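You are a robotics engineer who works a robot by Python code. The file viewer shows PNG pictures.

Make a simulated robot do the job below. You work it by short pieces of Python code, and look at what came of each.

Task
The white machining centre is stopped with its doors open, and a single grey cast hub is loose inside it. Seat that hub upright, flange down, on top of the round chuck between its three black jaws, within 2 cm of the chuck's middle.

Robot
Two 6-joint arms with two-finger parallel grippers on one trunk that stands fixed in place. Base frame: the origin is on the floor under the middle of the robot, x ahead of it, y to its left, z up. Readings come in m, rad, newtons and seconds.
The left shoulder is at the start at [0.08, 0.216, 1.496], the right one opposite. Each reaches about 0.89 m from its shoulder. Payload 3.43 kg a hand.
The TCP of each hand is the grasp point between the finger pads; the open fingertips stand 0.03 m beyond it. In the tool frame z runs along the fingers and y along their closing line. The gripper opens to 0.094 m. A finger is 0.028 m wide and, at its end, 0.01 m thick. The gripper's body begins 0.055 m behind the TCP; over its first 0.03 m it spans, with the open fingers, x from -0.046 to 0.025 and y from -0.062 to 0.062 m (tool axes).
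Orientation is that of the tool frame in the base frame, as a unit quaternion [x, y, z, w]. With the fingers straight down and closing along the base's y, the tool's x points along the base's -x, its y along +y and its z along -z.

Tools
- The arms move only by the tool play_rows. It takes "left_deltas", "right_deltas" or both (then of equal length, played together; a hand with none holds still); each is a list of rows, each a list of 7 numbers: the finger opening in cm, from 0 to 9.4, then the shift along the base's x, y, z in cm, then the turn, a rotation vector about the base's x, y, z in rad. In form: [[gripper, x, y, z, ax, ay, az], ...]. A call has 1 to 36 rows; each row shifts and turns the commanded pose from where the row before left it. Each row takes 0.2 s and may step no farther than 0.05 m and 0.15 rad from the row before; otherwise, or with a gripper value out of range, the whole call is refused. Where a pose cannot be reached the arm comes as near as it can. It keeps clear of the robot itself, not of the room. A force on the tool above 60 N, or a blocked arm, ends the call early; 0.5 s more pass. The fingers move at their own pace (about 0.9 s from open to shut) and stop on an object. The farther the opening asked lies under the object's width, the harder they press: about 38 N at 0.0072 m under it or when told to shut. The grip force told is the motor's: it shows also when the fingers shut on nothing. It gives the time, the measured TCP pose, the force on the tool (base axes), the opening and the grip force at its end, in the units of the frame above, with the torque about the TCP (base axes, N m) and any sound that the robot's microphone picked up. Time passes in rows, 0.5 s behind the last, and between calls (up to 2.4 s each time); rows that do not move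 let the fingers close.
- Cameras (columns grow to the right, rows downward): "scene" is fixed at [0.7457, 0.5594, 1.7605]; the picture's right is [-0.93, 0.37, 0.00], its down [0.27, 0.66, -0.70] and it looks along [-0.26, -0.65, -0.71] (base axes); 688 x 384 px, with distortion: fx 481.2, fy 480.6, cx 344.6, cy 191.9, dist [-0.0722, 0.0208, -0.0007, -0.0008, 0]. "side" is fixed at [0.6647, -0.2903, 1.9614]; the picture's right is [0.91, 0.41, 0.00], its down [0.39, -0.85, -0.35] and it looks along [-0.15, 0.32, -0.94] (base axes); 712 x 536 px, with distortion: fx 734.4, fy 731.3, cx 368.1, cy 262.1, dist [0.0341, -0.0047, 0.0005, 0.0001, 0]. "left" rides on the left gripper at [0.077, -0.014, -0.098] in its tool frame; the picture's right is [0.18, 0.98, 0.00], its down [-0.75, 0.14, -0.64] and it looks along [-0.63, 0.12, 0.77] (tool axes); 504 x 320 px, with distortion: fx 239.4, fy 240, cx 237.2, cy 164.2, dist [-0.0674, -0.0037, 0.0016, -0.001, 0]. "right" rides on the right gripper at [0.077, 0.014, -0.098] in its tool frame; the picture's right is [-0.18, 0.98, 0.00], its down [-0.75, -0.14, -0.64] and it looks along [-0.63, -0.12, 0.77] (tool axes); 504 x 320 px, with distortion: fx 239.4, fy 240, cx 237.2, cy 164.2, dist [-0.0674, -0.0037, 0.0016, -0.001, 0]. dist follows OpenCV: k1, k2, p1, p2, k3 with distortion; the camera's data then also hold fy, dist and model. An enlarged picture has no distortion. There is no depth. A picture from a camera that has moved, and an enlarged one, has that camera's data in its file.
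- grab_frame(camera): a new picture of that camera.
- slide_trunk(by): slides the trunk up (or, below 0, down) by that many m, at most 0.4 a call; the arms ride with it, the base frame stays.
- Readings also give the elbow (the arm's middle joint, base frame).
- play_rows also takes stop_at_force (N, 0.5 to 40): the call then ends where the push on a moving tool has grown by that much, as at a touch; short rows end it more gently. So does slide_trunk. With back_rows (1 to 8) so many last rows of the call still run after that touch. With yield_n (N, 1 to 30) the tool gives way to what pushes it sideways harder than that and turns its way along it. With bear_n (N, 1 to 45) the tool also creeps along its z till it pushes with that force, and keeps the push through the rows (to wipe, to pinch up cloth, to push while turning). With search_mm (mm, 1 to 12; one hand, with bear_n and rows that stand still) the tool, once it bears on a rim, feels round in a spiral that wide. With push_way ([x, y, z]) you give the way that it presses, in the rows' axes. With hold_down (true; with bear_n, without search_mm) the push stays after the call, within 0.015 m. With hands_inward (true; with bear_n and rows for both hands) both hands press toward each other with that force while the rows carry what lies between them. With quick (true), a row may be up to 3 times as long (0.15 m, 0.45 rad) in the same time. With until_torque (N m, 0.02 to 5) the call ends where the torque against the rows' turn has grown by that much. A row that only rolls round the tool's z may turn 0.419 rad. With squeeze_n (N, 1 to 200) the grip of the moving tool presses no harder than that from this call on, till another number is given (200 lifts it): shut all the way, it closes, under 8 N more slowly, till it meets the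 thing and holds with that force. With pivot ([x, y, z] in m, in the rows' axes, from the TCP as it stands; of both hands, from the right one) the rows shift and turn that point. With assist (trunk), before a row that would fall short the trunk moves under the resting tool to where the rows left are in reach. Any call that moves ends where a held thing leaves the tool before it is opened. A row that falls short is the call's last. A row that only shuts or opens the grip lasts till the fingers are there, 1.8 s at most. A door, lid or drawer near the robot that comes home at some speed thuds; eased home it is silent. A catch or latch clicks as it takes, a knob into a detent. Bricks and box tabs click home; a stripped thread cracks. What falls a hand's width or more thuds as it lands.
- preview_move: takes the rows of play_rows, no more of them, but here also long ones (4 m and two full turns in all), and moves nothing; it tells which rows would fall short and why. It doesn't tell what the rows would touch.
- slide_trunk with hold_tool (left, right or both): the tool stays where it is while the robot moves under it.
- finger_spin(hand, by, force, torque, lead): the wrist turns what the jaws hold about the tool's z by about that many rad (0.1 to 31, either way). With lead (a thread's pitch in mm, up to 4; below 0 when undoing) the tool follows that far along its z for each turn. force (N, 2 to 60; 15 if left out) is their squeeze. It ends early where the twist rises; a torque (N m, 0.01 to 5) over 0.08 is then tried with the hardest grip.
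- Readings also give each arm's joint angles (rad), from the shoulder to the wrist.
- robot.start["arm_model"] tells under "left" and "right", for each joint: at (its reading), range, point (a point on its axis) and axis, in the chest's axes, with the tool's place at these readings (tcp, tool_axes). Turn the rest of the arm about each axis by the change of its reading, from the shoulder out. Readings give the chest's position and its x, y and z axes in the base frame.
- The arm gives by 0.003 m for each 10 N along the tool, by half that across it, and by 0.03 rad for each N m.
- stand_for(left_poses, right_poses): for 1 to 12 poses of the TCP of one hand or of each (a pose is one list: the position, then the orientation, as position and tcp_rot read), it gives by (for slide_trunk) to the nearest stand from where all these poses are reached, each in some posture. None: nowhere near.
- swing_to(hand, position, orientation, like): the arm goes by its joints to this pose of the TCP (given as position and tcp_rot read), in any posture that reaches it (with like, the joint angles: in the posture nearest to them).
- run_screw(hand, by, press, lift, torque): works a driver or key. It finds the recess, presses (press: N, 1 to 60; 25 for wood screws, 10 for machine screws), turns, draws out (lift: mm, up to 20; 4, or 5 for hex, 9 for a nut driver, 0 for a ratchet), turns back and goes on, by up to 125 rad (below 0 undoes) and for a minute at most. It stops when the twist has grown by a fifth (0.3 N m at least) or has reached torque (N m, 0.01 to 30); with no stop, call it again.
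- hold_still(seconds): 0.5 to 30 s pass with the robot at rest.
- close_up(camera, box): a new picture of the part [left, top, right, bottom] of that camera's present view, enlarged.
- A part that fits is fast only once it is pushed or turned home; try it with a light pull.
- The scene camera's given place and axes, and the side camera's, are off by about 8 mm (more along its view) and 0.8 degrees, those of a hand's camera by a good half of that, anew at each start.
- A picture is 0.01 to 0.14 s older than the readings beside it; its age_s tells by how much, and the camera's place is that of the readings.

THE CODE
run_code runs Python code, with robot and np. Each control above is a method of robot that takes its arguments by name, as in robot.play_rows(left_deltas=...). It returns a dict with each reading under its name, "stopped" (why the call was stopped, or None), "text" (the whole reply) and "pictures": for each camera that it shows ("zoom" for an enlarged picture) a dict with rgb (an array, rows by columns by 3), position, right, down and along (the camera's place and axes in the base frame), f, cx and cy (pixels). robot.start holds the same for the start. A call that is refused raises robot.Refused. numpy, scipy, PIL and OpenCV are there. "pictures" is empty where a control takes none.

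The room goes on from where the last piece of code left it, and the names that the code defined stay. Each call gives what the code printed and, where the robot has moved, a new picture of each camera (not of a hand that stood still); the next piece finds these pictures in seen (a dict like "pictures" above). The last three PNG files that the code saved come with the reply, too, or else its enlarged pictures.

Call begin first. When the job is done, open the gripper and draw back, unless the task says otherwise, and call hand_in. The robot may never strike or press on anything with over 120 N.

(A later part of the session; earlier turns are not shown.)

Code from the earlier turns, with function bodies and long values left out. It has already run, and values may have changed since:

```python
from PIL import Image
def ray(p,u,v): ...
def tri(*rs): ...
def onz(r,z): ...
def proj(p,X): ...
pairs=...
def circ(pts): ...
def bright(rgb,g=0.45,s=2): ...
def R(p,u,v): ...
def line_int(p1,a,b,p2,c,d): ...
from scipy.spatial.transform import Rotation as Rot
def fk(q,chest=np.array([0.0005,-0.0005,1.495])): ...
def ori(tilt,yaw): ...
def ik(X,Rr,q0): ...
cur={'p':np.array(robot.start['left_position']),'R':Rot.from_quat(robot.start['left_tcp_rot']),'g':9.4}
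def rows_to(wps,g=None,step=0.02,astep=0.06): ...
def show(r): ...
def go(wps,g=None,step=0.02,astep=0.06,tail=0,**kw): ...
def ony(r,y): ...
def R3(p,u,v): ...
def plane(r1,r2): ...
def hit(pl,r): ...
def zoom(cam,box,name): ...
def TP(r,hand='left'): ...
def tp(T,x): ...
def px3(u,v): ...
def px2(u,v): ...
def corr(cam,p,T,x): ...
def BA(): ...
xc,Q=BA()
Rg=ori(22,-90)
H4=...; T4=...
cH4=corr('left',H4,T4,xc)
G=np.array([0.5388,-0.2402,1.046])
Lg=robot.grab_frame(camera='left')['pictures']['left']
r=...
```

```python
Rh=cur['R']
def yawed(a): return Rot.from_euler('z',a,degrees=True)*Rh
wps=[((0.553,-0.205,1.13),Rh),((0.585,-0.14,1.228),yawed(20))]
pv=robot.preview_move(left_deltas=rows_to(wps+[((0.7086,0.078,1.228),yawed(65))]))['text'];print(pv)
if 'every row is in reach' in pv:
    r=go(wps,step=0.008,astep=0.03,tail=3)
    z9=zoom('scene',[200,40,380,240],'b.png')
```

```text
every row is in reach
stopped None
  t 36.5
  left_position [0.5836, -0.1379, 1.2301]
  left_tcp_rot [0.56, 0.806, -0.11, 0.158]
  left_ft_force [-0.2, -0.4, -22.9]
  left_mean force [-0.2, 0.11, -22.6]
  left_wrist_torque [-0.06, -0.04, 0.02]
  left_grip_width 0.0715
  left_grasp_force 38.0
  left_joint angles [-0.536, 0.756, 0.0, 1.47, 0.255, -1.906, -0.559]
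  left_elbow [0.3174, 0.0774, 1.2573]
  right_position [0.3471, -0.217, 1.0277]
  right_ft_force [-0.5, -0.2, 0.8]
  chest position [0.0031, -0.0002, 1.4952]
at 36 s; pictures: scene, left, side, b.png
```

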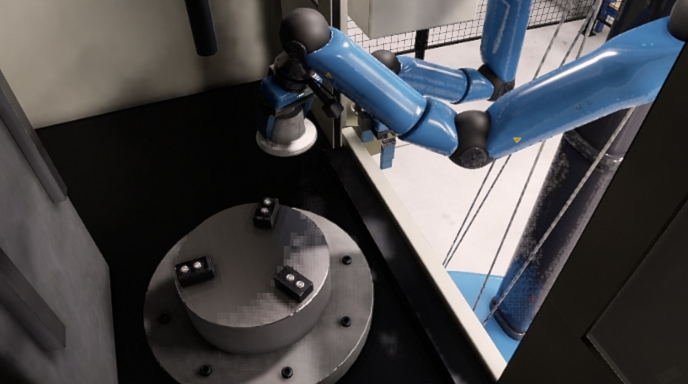

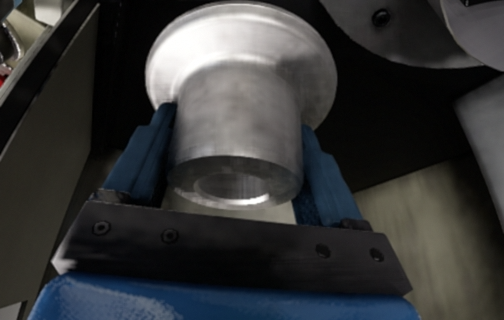

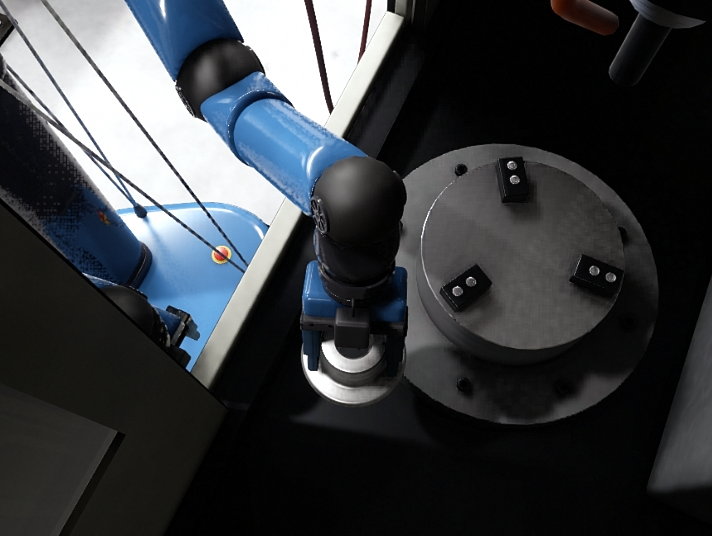

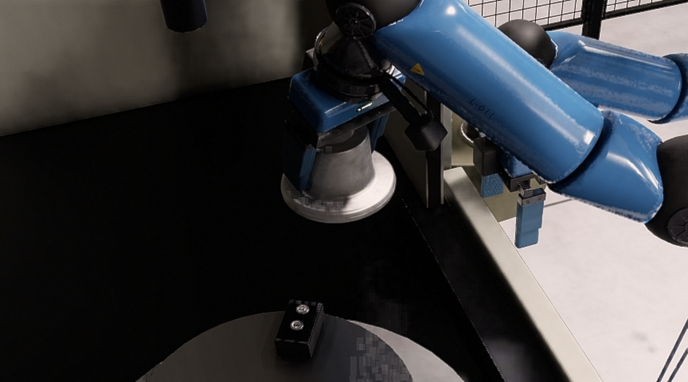

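```python
wps=[((0.635,-0.02,1.229),yawed(45)),((0.7086,0.078,1.229),yawed(68))]
r=go(wps,step=0.01,astep=0.035,tail=3);T6=TP(r)
za6=zoom('scene',[170,150,350,320],'a.png');zb6=zoom('side',[420,130,640,340],'b.png')
```

```text
stopped None
  t 43.0
  left_position [0.7096, 0.0767, 1.2267]
  left_tcp_rot [0.191, 0.963, -0.031, 0.188]
  left_ft_force [0.6, -0.7, -23.3]
  left_mean force [0.06, -0.14, -22.73]
  left_wrist_torque [0.02, -0.08, 0.0]
  left_grip_width 0.0715
  left_grasp_force 37.7
  left_joint angles [-0.199, 0.794, 0.0, 1.391, 0.061, -1.803, -0.169]
  left_elbow [0.3597, 0.1583, 1.267]
  right_position [0.3483, -0.2159, 1.0278]
  right_ft_force [0.5, -0.3, -0.3]
  chest position [0.0036, 0.0003, 1.4952]
at 43 s; pictures: scene, left, side, a.png, b.png
```

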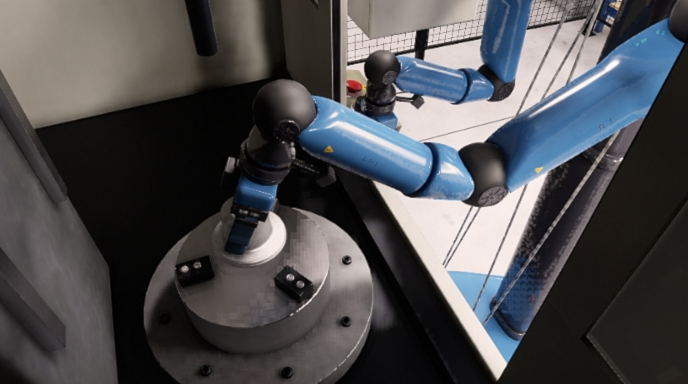

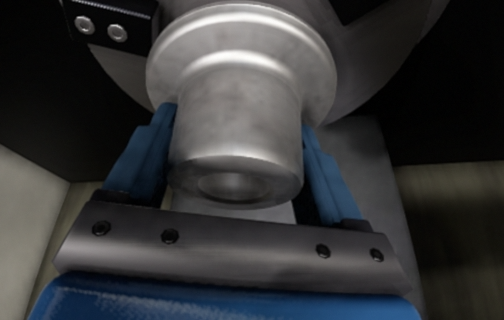

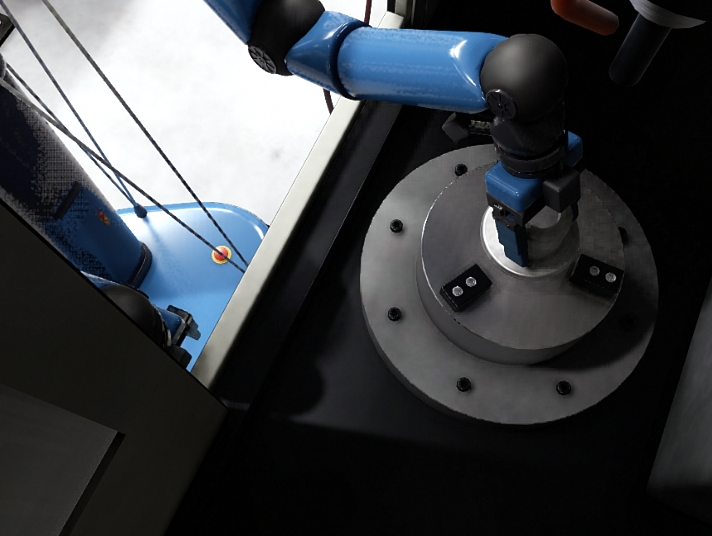

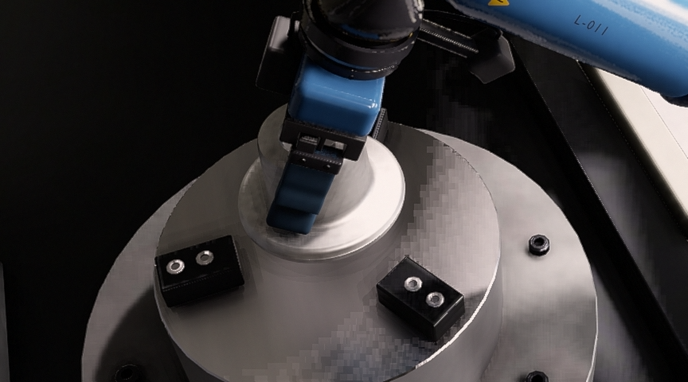

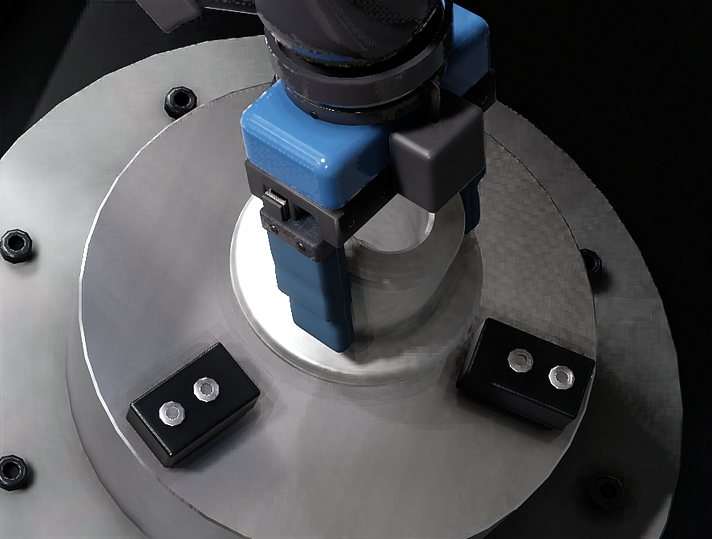

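```python
ca,cb=corr('scene',za6,None,xc),corr('side',zb6,None,xc)
fa=[(238,202),(252,166),(385,148),(405,186),(385,228),(320,254),(258,238)]
fb=[(230,262),(243,208),(255,330),(300,367),(360,380),(440,357),(482,272)]
for z in (1.175,1.18,1.185,1.19): print(z,circ([onz(ray(ca,*p),z) for p in fa]),circ([onz(ray(cb,*p),z) for p in fb]))
L6=corr('left',seen['left'],T6,xc)
print('A screws by hand cam',onz(ray(L6,84,25),1.153).round(4),onz(ray(L6,117,32),1.153).round(4),Q['A_out'].round(4),Q['A_in'].round(4))
print('jaws now',onz(ray(cb,172,413),1.153).round(4),onz(ray(cb,562,377),1.153).round(4),onz(ray(ca,435,299),1.153).round(4))
```

```text
1.175 (array([0.7052, 0.0674]), np.float64(0.057), np.float64(0.0013)) (array([0.7062, 0.0816]), np.float64(0.057), np.float64(0.0009))
1.18 (array([0.7056, 0.0717]), np.float64(0.0565), np.float64(0.0013)) (array([0.706 , 0.0793]), np.float64(0.0567), np.float64(0.0009))
1.185 (array([0.7059, 0.0759]), np.float64(0.056), np.float64(0.0013)) (array([0.7057, 0.0769]), np.float64(0.0563), np.float64(0.0009))
1.19 (array([0.7063, 0.0802]), np.float64(0.0555), np.float64(0.0012)) (array([0.7054, 0.0746]), np.float64(0.056), np.float64(0.0009))
A screws by hand cam [ 0.6594 -0.0141  1.153 ] [0.6689 0.0041 1.153 ] [ 0.6563 -0.0121  1.1533] [0.6664 0.0053 1.153 ]
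jaws now [ 0.6567 -0.0117  1.153 ] [0.8129 0.078  1.153 ] [0.6568 0.1686 1.153 ]
at 43 s; pictures: none, as the robot has not moved
```

```python
Rp=cur['R']
r=go([((0.7124,0.078,1.215),Rp)],step=0.003,tail=2)
r=go([((0.7124,0.078,1.176),Rp)],step=0.002,stop_at_force=10)
h=robot.hold_still(seconds=1);show(h)
za7=zoom('scene',[170,170,350,320],'a.png');zb7=zoom('side',[420,130,640,340],'b.png')
```

```text
stopped None
  t 44.4
  left_position [0.712, 0.0776, 1.2173]
  left_tcp_rot [0.191, 0.963, -0.031, 0.188]
  left_ft_force [-0.7, 0.4, -22.4]
  left_mean force [0.63, 0.46, -23.14]
  left_wrist_torque [-0.01, -0.05, -0.01]
  left_grip_width 0.0715
  left_grasp_force 38.0
  left_joint angles [-0.195, 0.784, 0.0, 1.37, 0.063, -1.773, -0.173]
  left_elbow [0.3555, 0.1599, 1.2638]
  right_position [0.3484, -0.2159, 1.0278]
  right_ft_force [-0.3, -1.0, 0.0]
  chest position [0.0037, 0.0004, 1.4952]
stopped stopped in row 19 (left hand): the force on the tool changed by as much as was asked; the commanded pose now lies on the row's line, as far along as the tool got
  t 48.7
  left_position [0.7129, 0.0789, 1.1851]
  left_tcp_rot [0.191, 0.963, -0.033, 0.187]
  left_ft_force [0.6, 1.8, -19.4]
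  left_wrist_torque [-0.08, 0.0, -0.01]
  left_grip_width 0.0715
  left_grasp_force 38.0
  left_joint angles [-0.194, 0.747, 0.0, 1.339, 0.065, -1.707, -0.178]
  left_elbow [0.3485, 0.1606, 1.254]
  right_position [0.3479, -0.2159, 1.0279]
  right_ft_force [-0.2, 0.5, 0.2]
  chest position [0.0038, 0.0007, 1.4953]
stopped None
  t 49.7
  left_position [0.7128, 0.0785, 1.1851]
  left_tcp_rot [0.191, 0.963, -0.033, 0.187]
  left_ft_force [-0.5, 1.1, -19.7]
  left_mean force [0.26, 1.07, -19.06]
  left_wrist_torque [-0.05, 0.01, -0.05]
  left_grip_width 0.0715
  left_grasp_force 37.4
  left_joint angles [-0.195, 0.747, 0.0, 1.339, 0.065, -1.705, -0.178]
  left_elbow [0.3485, 0.1606, 1.254]
  right_position [0.348, -0.2157, 1.028]
  right_ft_force [0.4, 0.2, -0.2]
  chest position [0.0039, 0.0009, 1.4954]
at 50 s; pictures: scene, left, side, a.png, b.png
```

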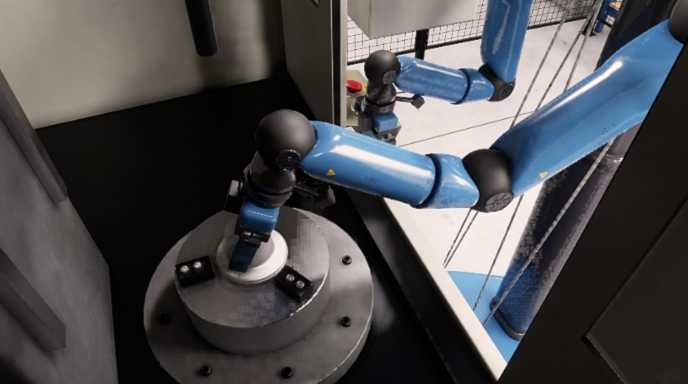

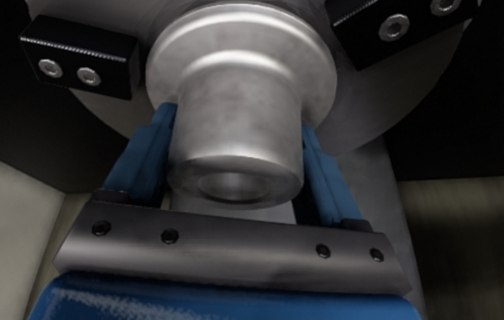

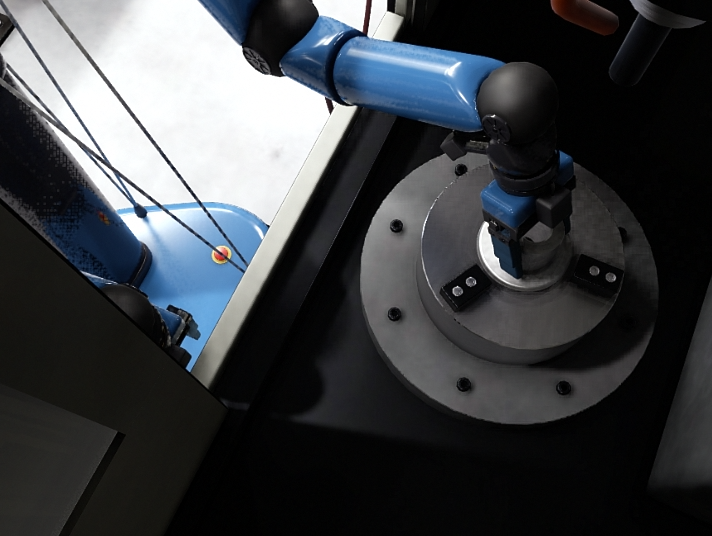

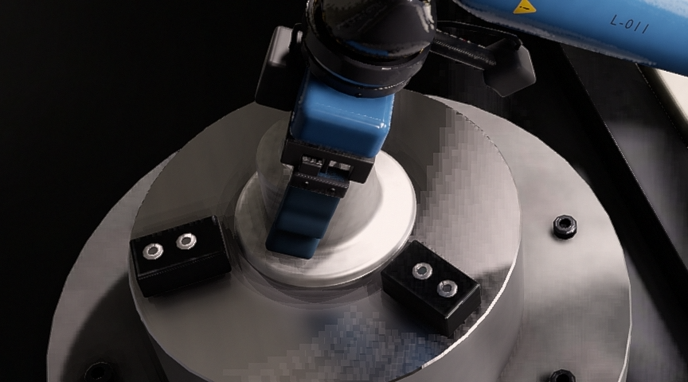

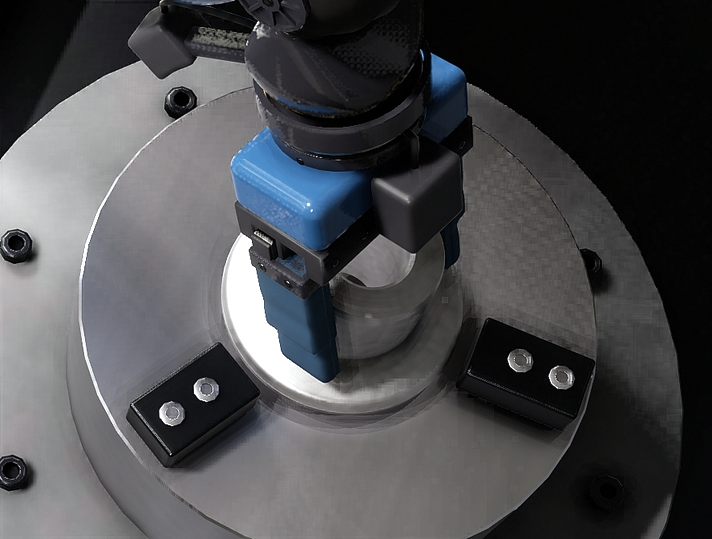

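```python
for i in range(7):
    r=robot.play_rows(left_deltas=[[0,0,0,-0.12,0,0,0]]+[[0,0,0,0,0,0,0]]*3)
    f=r['left_mean force'];print(r['left_position'],f,r['left_wrist_torque'],r['stopped'])
    if f[2]>-4: break
cur['p']=np.array(r['left_position']);cur['R']=Rot.from_quat(r['left_tcp_rot'])
```

```text
[0.7128, 0.0785, 1.1852] [-0.26, 0.5, -19.41] [-0.11, 0.04, -0.01] None
[0.7126, 0.0787, 1.1851] [2.19, 0.18, -14.74] [-0.12, 0.17, -0.01] None
[0.7115, 0.0788, 1.1869] [2.3, 0.58, -11.65] [0.08, 0.24, 0.03] None
[0.711, 0.0789, 1.1869] [2.19, 0.12, -9.17] [0.4, 0.1, 0.08] None
[0.7107, 0.0783, 1.1863] [2.04, 0.43, -6.73] [0.49, -0.22, 0.15] None
[0.7102, 0.0782, 1.1863] [2.41, 1.21, -3.61] [-0.62, 0.2, 0.0] None
at 55 s; pictures: scene, side
```

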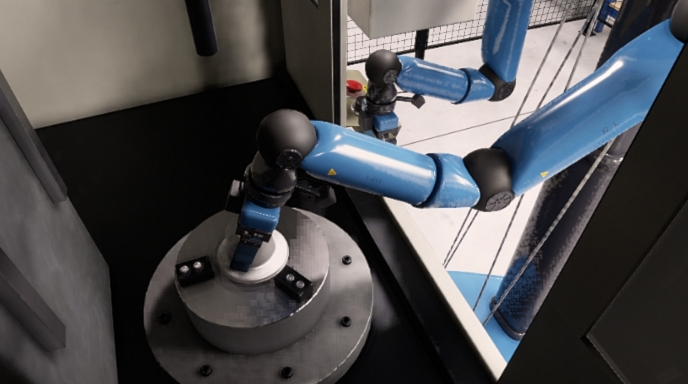

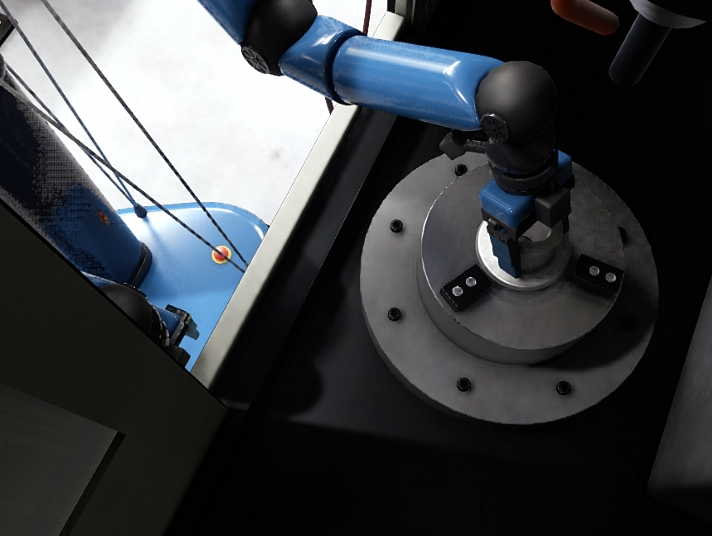

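```python
r=robot.play_rows(left_deltas=[[9.0,0,0,0,0,0,0]]*5);show(r);cur['g']=9.0
cur['p']=np.array(r['left_position']);cur['R']=Rot.from_quat(r['left_tcp_rot'])
if r['left_grip_width']>0.085:
    back=-cur['R'].apply([0,0,1])
    r=go([(cur['p']+0.06*back,cur['R'])],step=0.005,stop_at_force=8,tail=1)
```

```text
stopped None
  t 58.8
  left_position [0.7098, 0.0788, 1.1857]
  left_tcp_rot [0.187, 0.963, -0.03, 0.192]
  left_ft_force [-0.5, 0.3, -0.4]
  left_mean force [0.14, 0.04, -2.26]
  left_wrist_torque [-0.02, 0.01, -0.02]
  left_grip_width 0.0894
  left_grasp_force 0.0
  left_joint angles [-0.195, 0.738, 0.0, 1.342, 0.058, -1.695, -0.171]
  left_elbow [0.345, 0.1621, 1.2543]
  right_position [0.3465, -0.2157, 1.0291]
  right_ft_force [0.1, 0.1, 0.2]
  chest position [-0.0002, -0.0001, 1.4955]
stopped None
  t 62.0
  left_position [0.6889, 0.087, 1.2342]
  left_tcp_rot [0.189, 0.963, -0.031, 0.19]
  left_ft_force [0.1, 0.2, -0.6]
  left_wrist_torque [0.02, -0.01, 0.0]
  left_grip_width 0.0894
  left_grasp_force 0.0
  left_joint angles [-0.188, 0.754, 0.0, 1.489, 0.066, -1.857, -0.168]
  left_elbow [0.3503, 0.1641, 1.2571]
  right_position [0.3463, -0.2157, 1.0292]
  right_ft_force [0.3, 0.3, 0.6]
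  chest position [-0.0005, -0.0001, 1.4955]
at 62 s; pictures: scene, left, side
```

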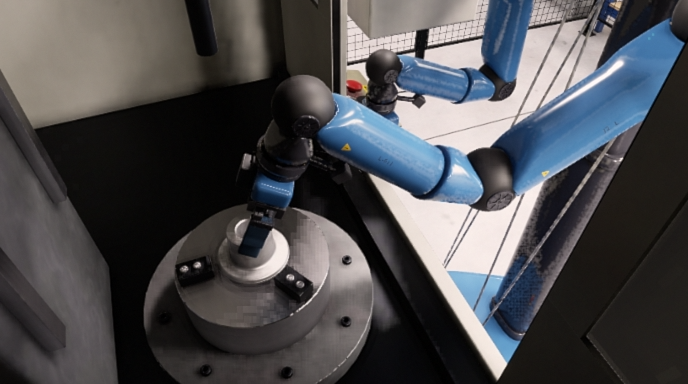

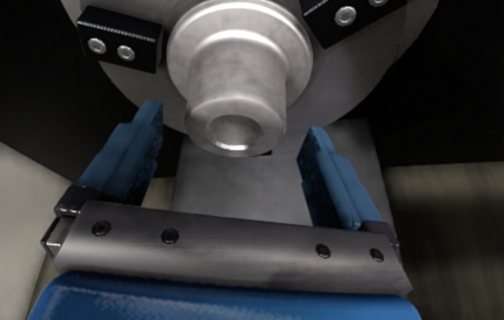

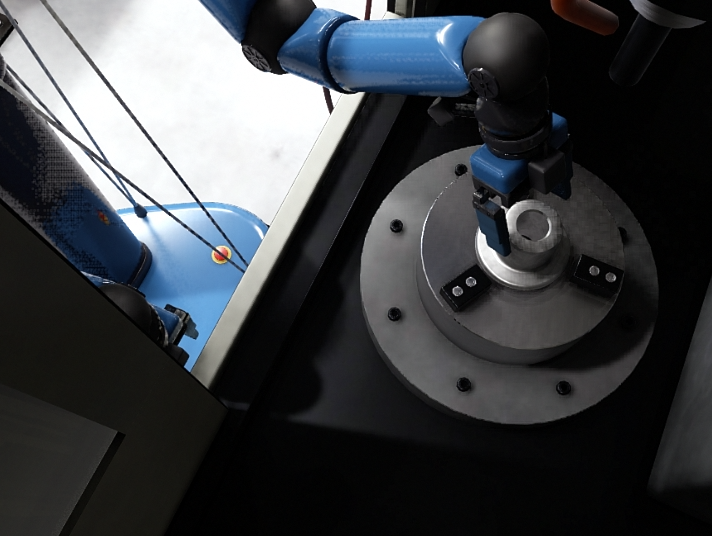

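```python
wps=[((0.60,0.09,1.232),ori(29,-20)),((0.50,0.06,1.21),ori(32,-24)),((0.42,0.035,1.185),ori(31,-30)),((0.355,0.03,1.165),ori(29,-34))]
pv=robot.preview_move(left_deltas=rows_to(wps,step=0.015,astep=0.04))['text'];print(pv)
if 'every row is in reach' in pv:
    r=go(wps,g=9.4,step=0.015,astep=0.04,tail=1)
    h=robot.hold_still(seconds=3)
    za8=zoom('scene',[170,185,350,320],'a.png');zb8=zoom('side',[420,130,640,340],'b.png')
```

```text
every row is in reach
stopped None
  t 68.1
  left_position [0.3563, 0.0273, 1.1633]
  left_tcp_rot [0.283, 0.925, -0.074, 0.241]
  left_ft_force [-0.1, 0.4, -1.0]
  left_wrist_torque [0.01, -0.02, 0.02]
  left_grip_width 0.0933
  left_grasp_force 0.1
  left_joint angles [-0.597, -0.115, 0.0, 2.529, -0.002, -1.904, 0.002]
  left_elbow [0.0758, 0.2182, 1.1293]
  right_position [0.3461, -0.2157, 1.0293]
  right_ft_force [-0.7, 0.1, -0.7]
  chest position [0.0003, -0.0007, 1.4959]
at 71 s; pictures: scene, left, side, a.png, b.png
```

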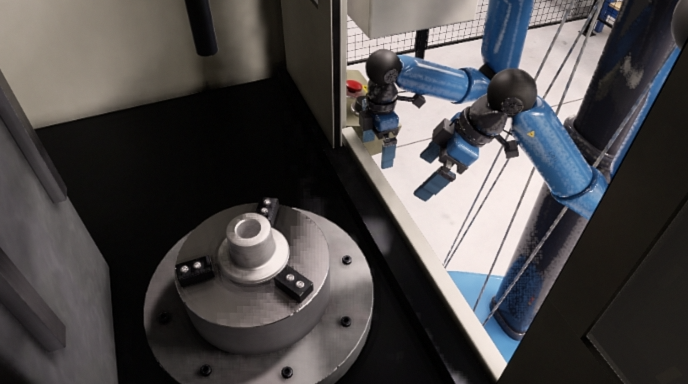

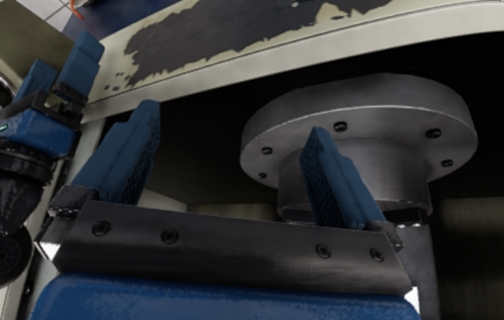

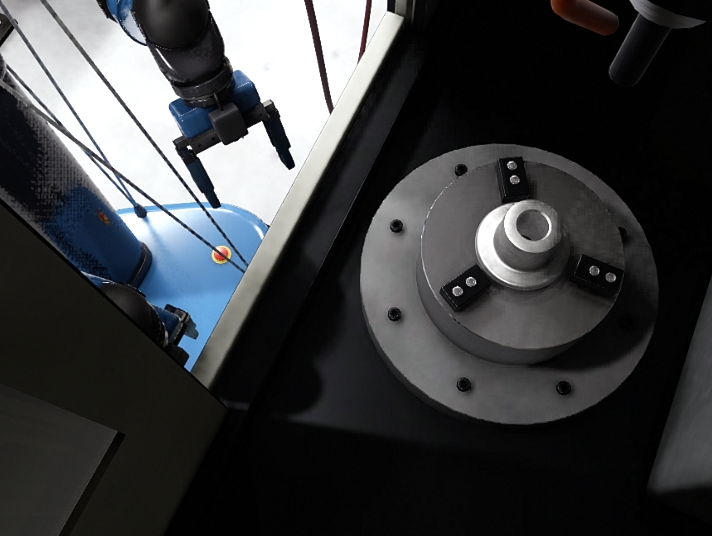

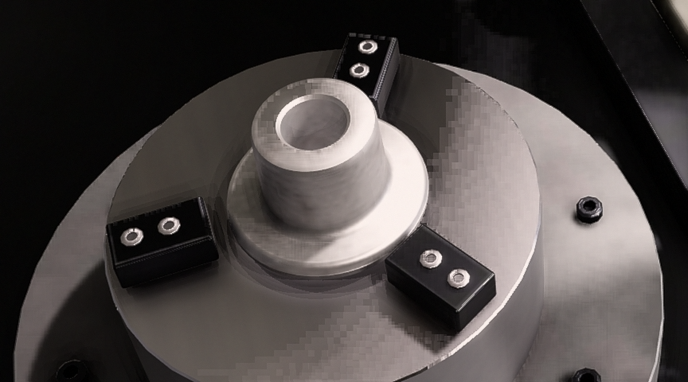

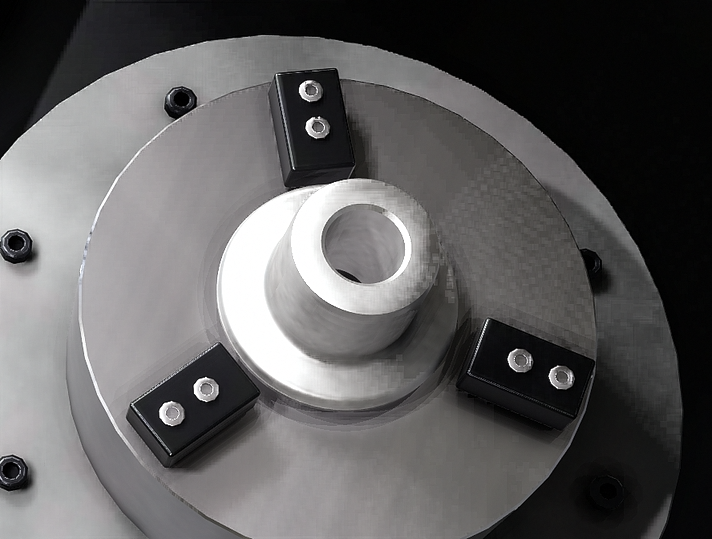

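```python
ca,cb=corr('scene',za8,None,xc),corr('side',zb8,None,xc)
X,e=tri(ray(ca,313,122),ray(cb,366,243));C=np.mean([Q[k] for k in pairs],axis=0)
print('hub top',X.round(4),np.round(e,4),'offset',np.linalg.norm(X[:2]-C[:2]).round(4),'height over chuck',round(X[2]-1.13,4))
print('flange',circ([onz(ray(ca,*p),X[2]-0.058) for p in [(227,208),(243,165),(395,127),(429,190),(405,238),(325,268),(250,247)]]))
h=robot.hold_still(seconds=4)
zb9=zoom('side',[420,130,640,340],'b.png');print(np.abs(zb9['rgb'].astype(int)-zb8['rgb'])[170:420,210:470].mean())
```

```text
hub top [0.7059 0.0792 1.2034] [0.0002 0.0002] offset 0.0029 height over chuck 0.0734
flange (array([0.7046, 0.0797]), np.float64(0.0558), np.float64(0.0019))
0.7904153846153846
at 75 s; pictures: scene, side, b.png
```

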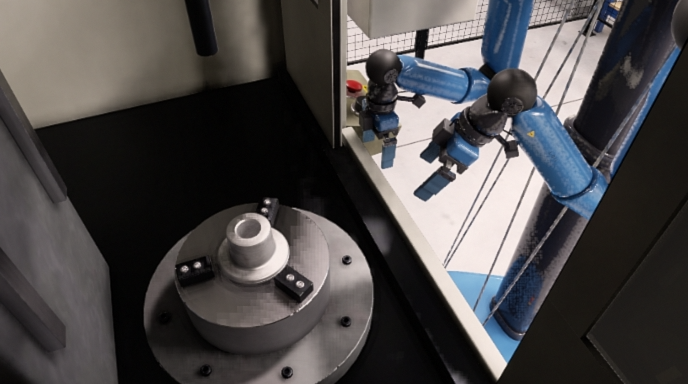

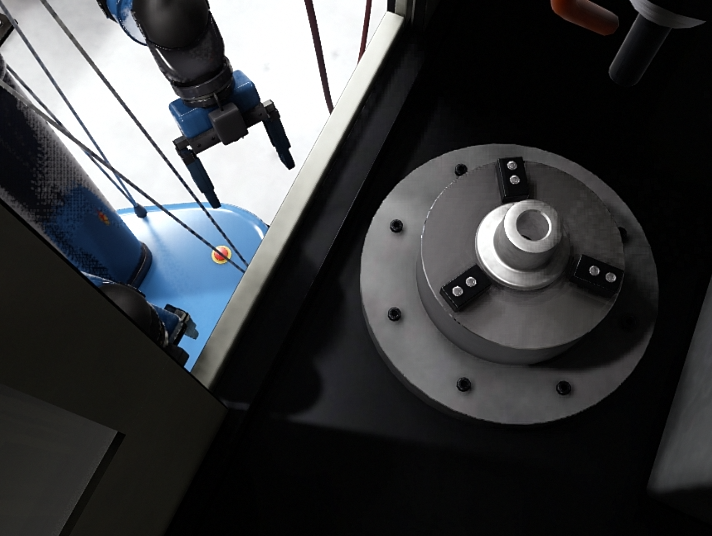

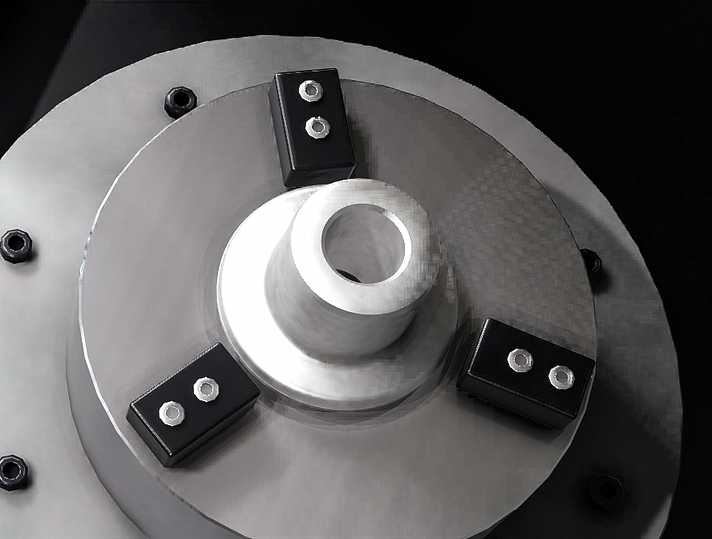

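Request:
hand_in()

```text
Handed in.
```

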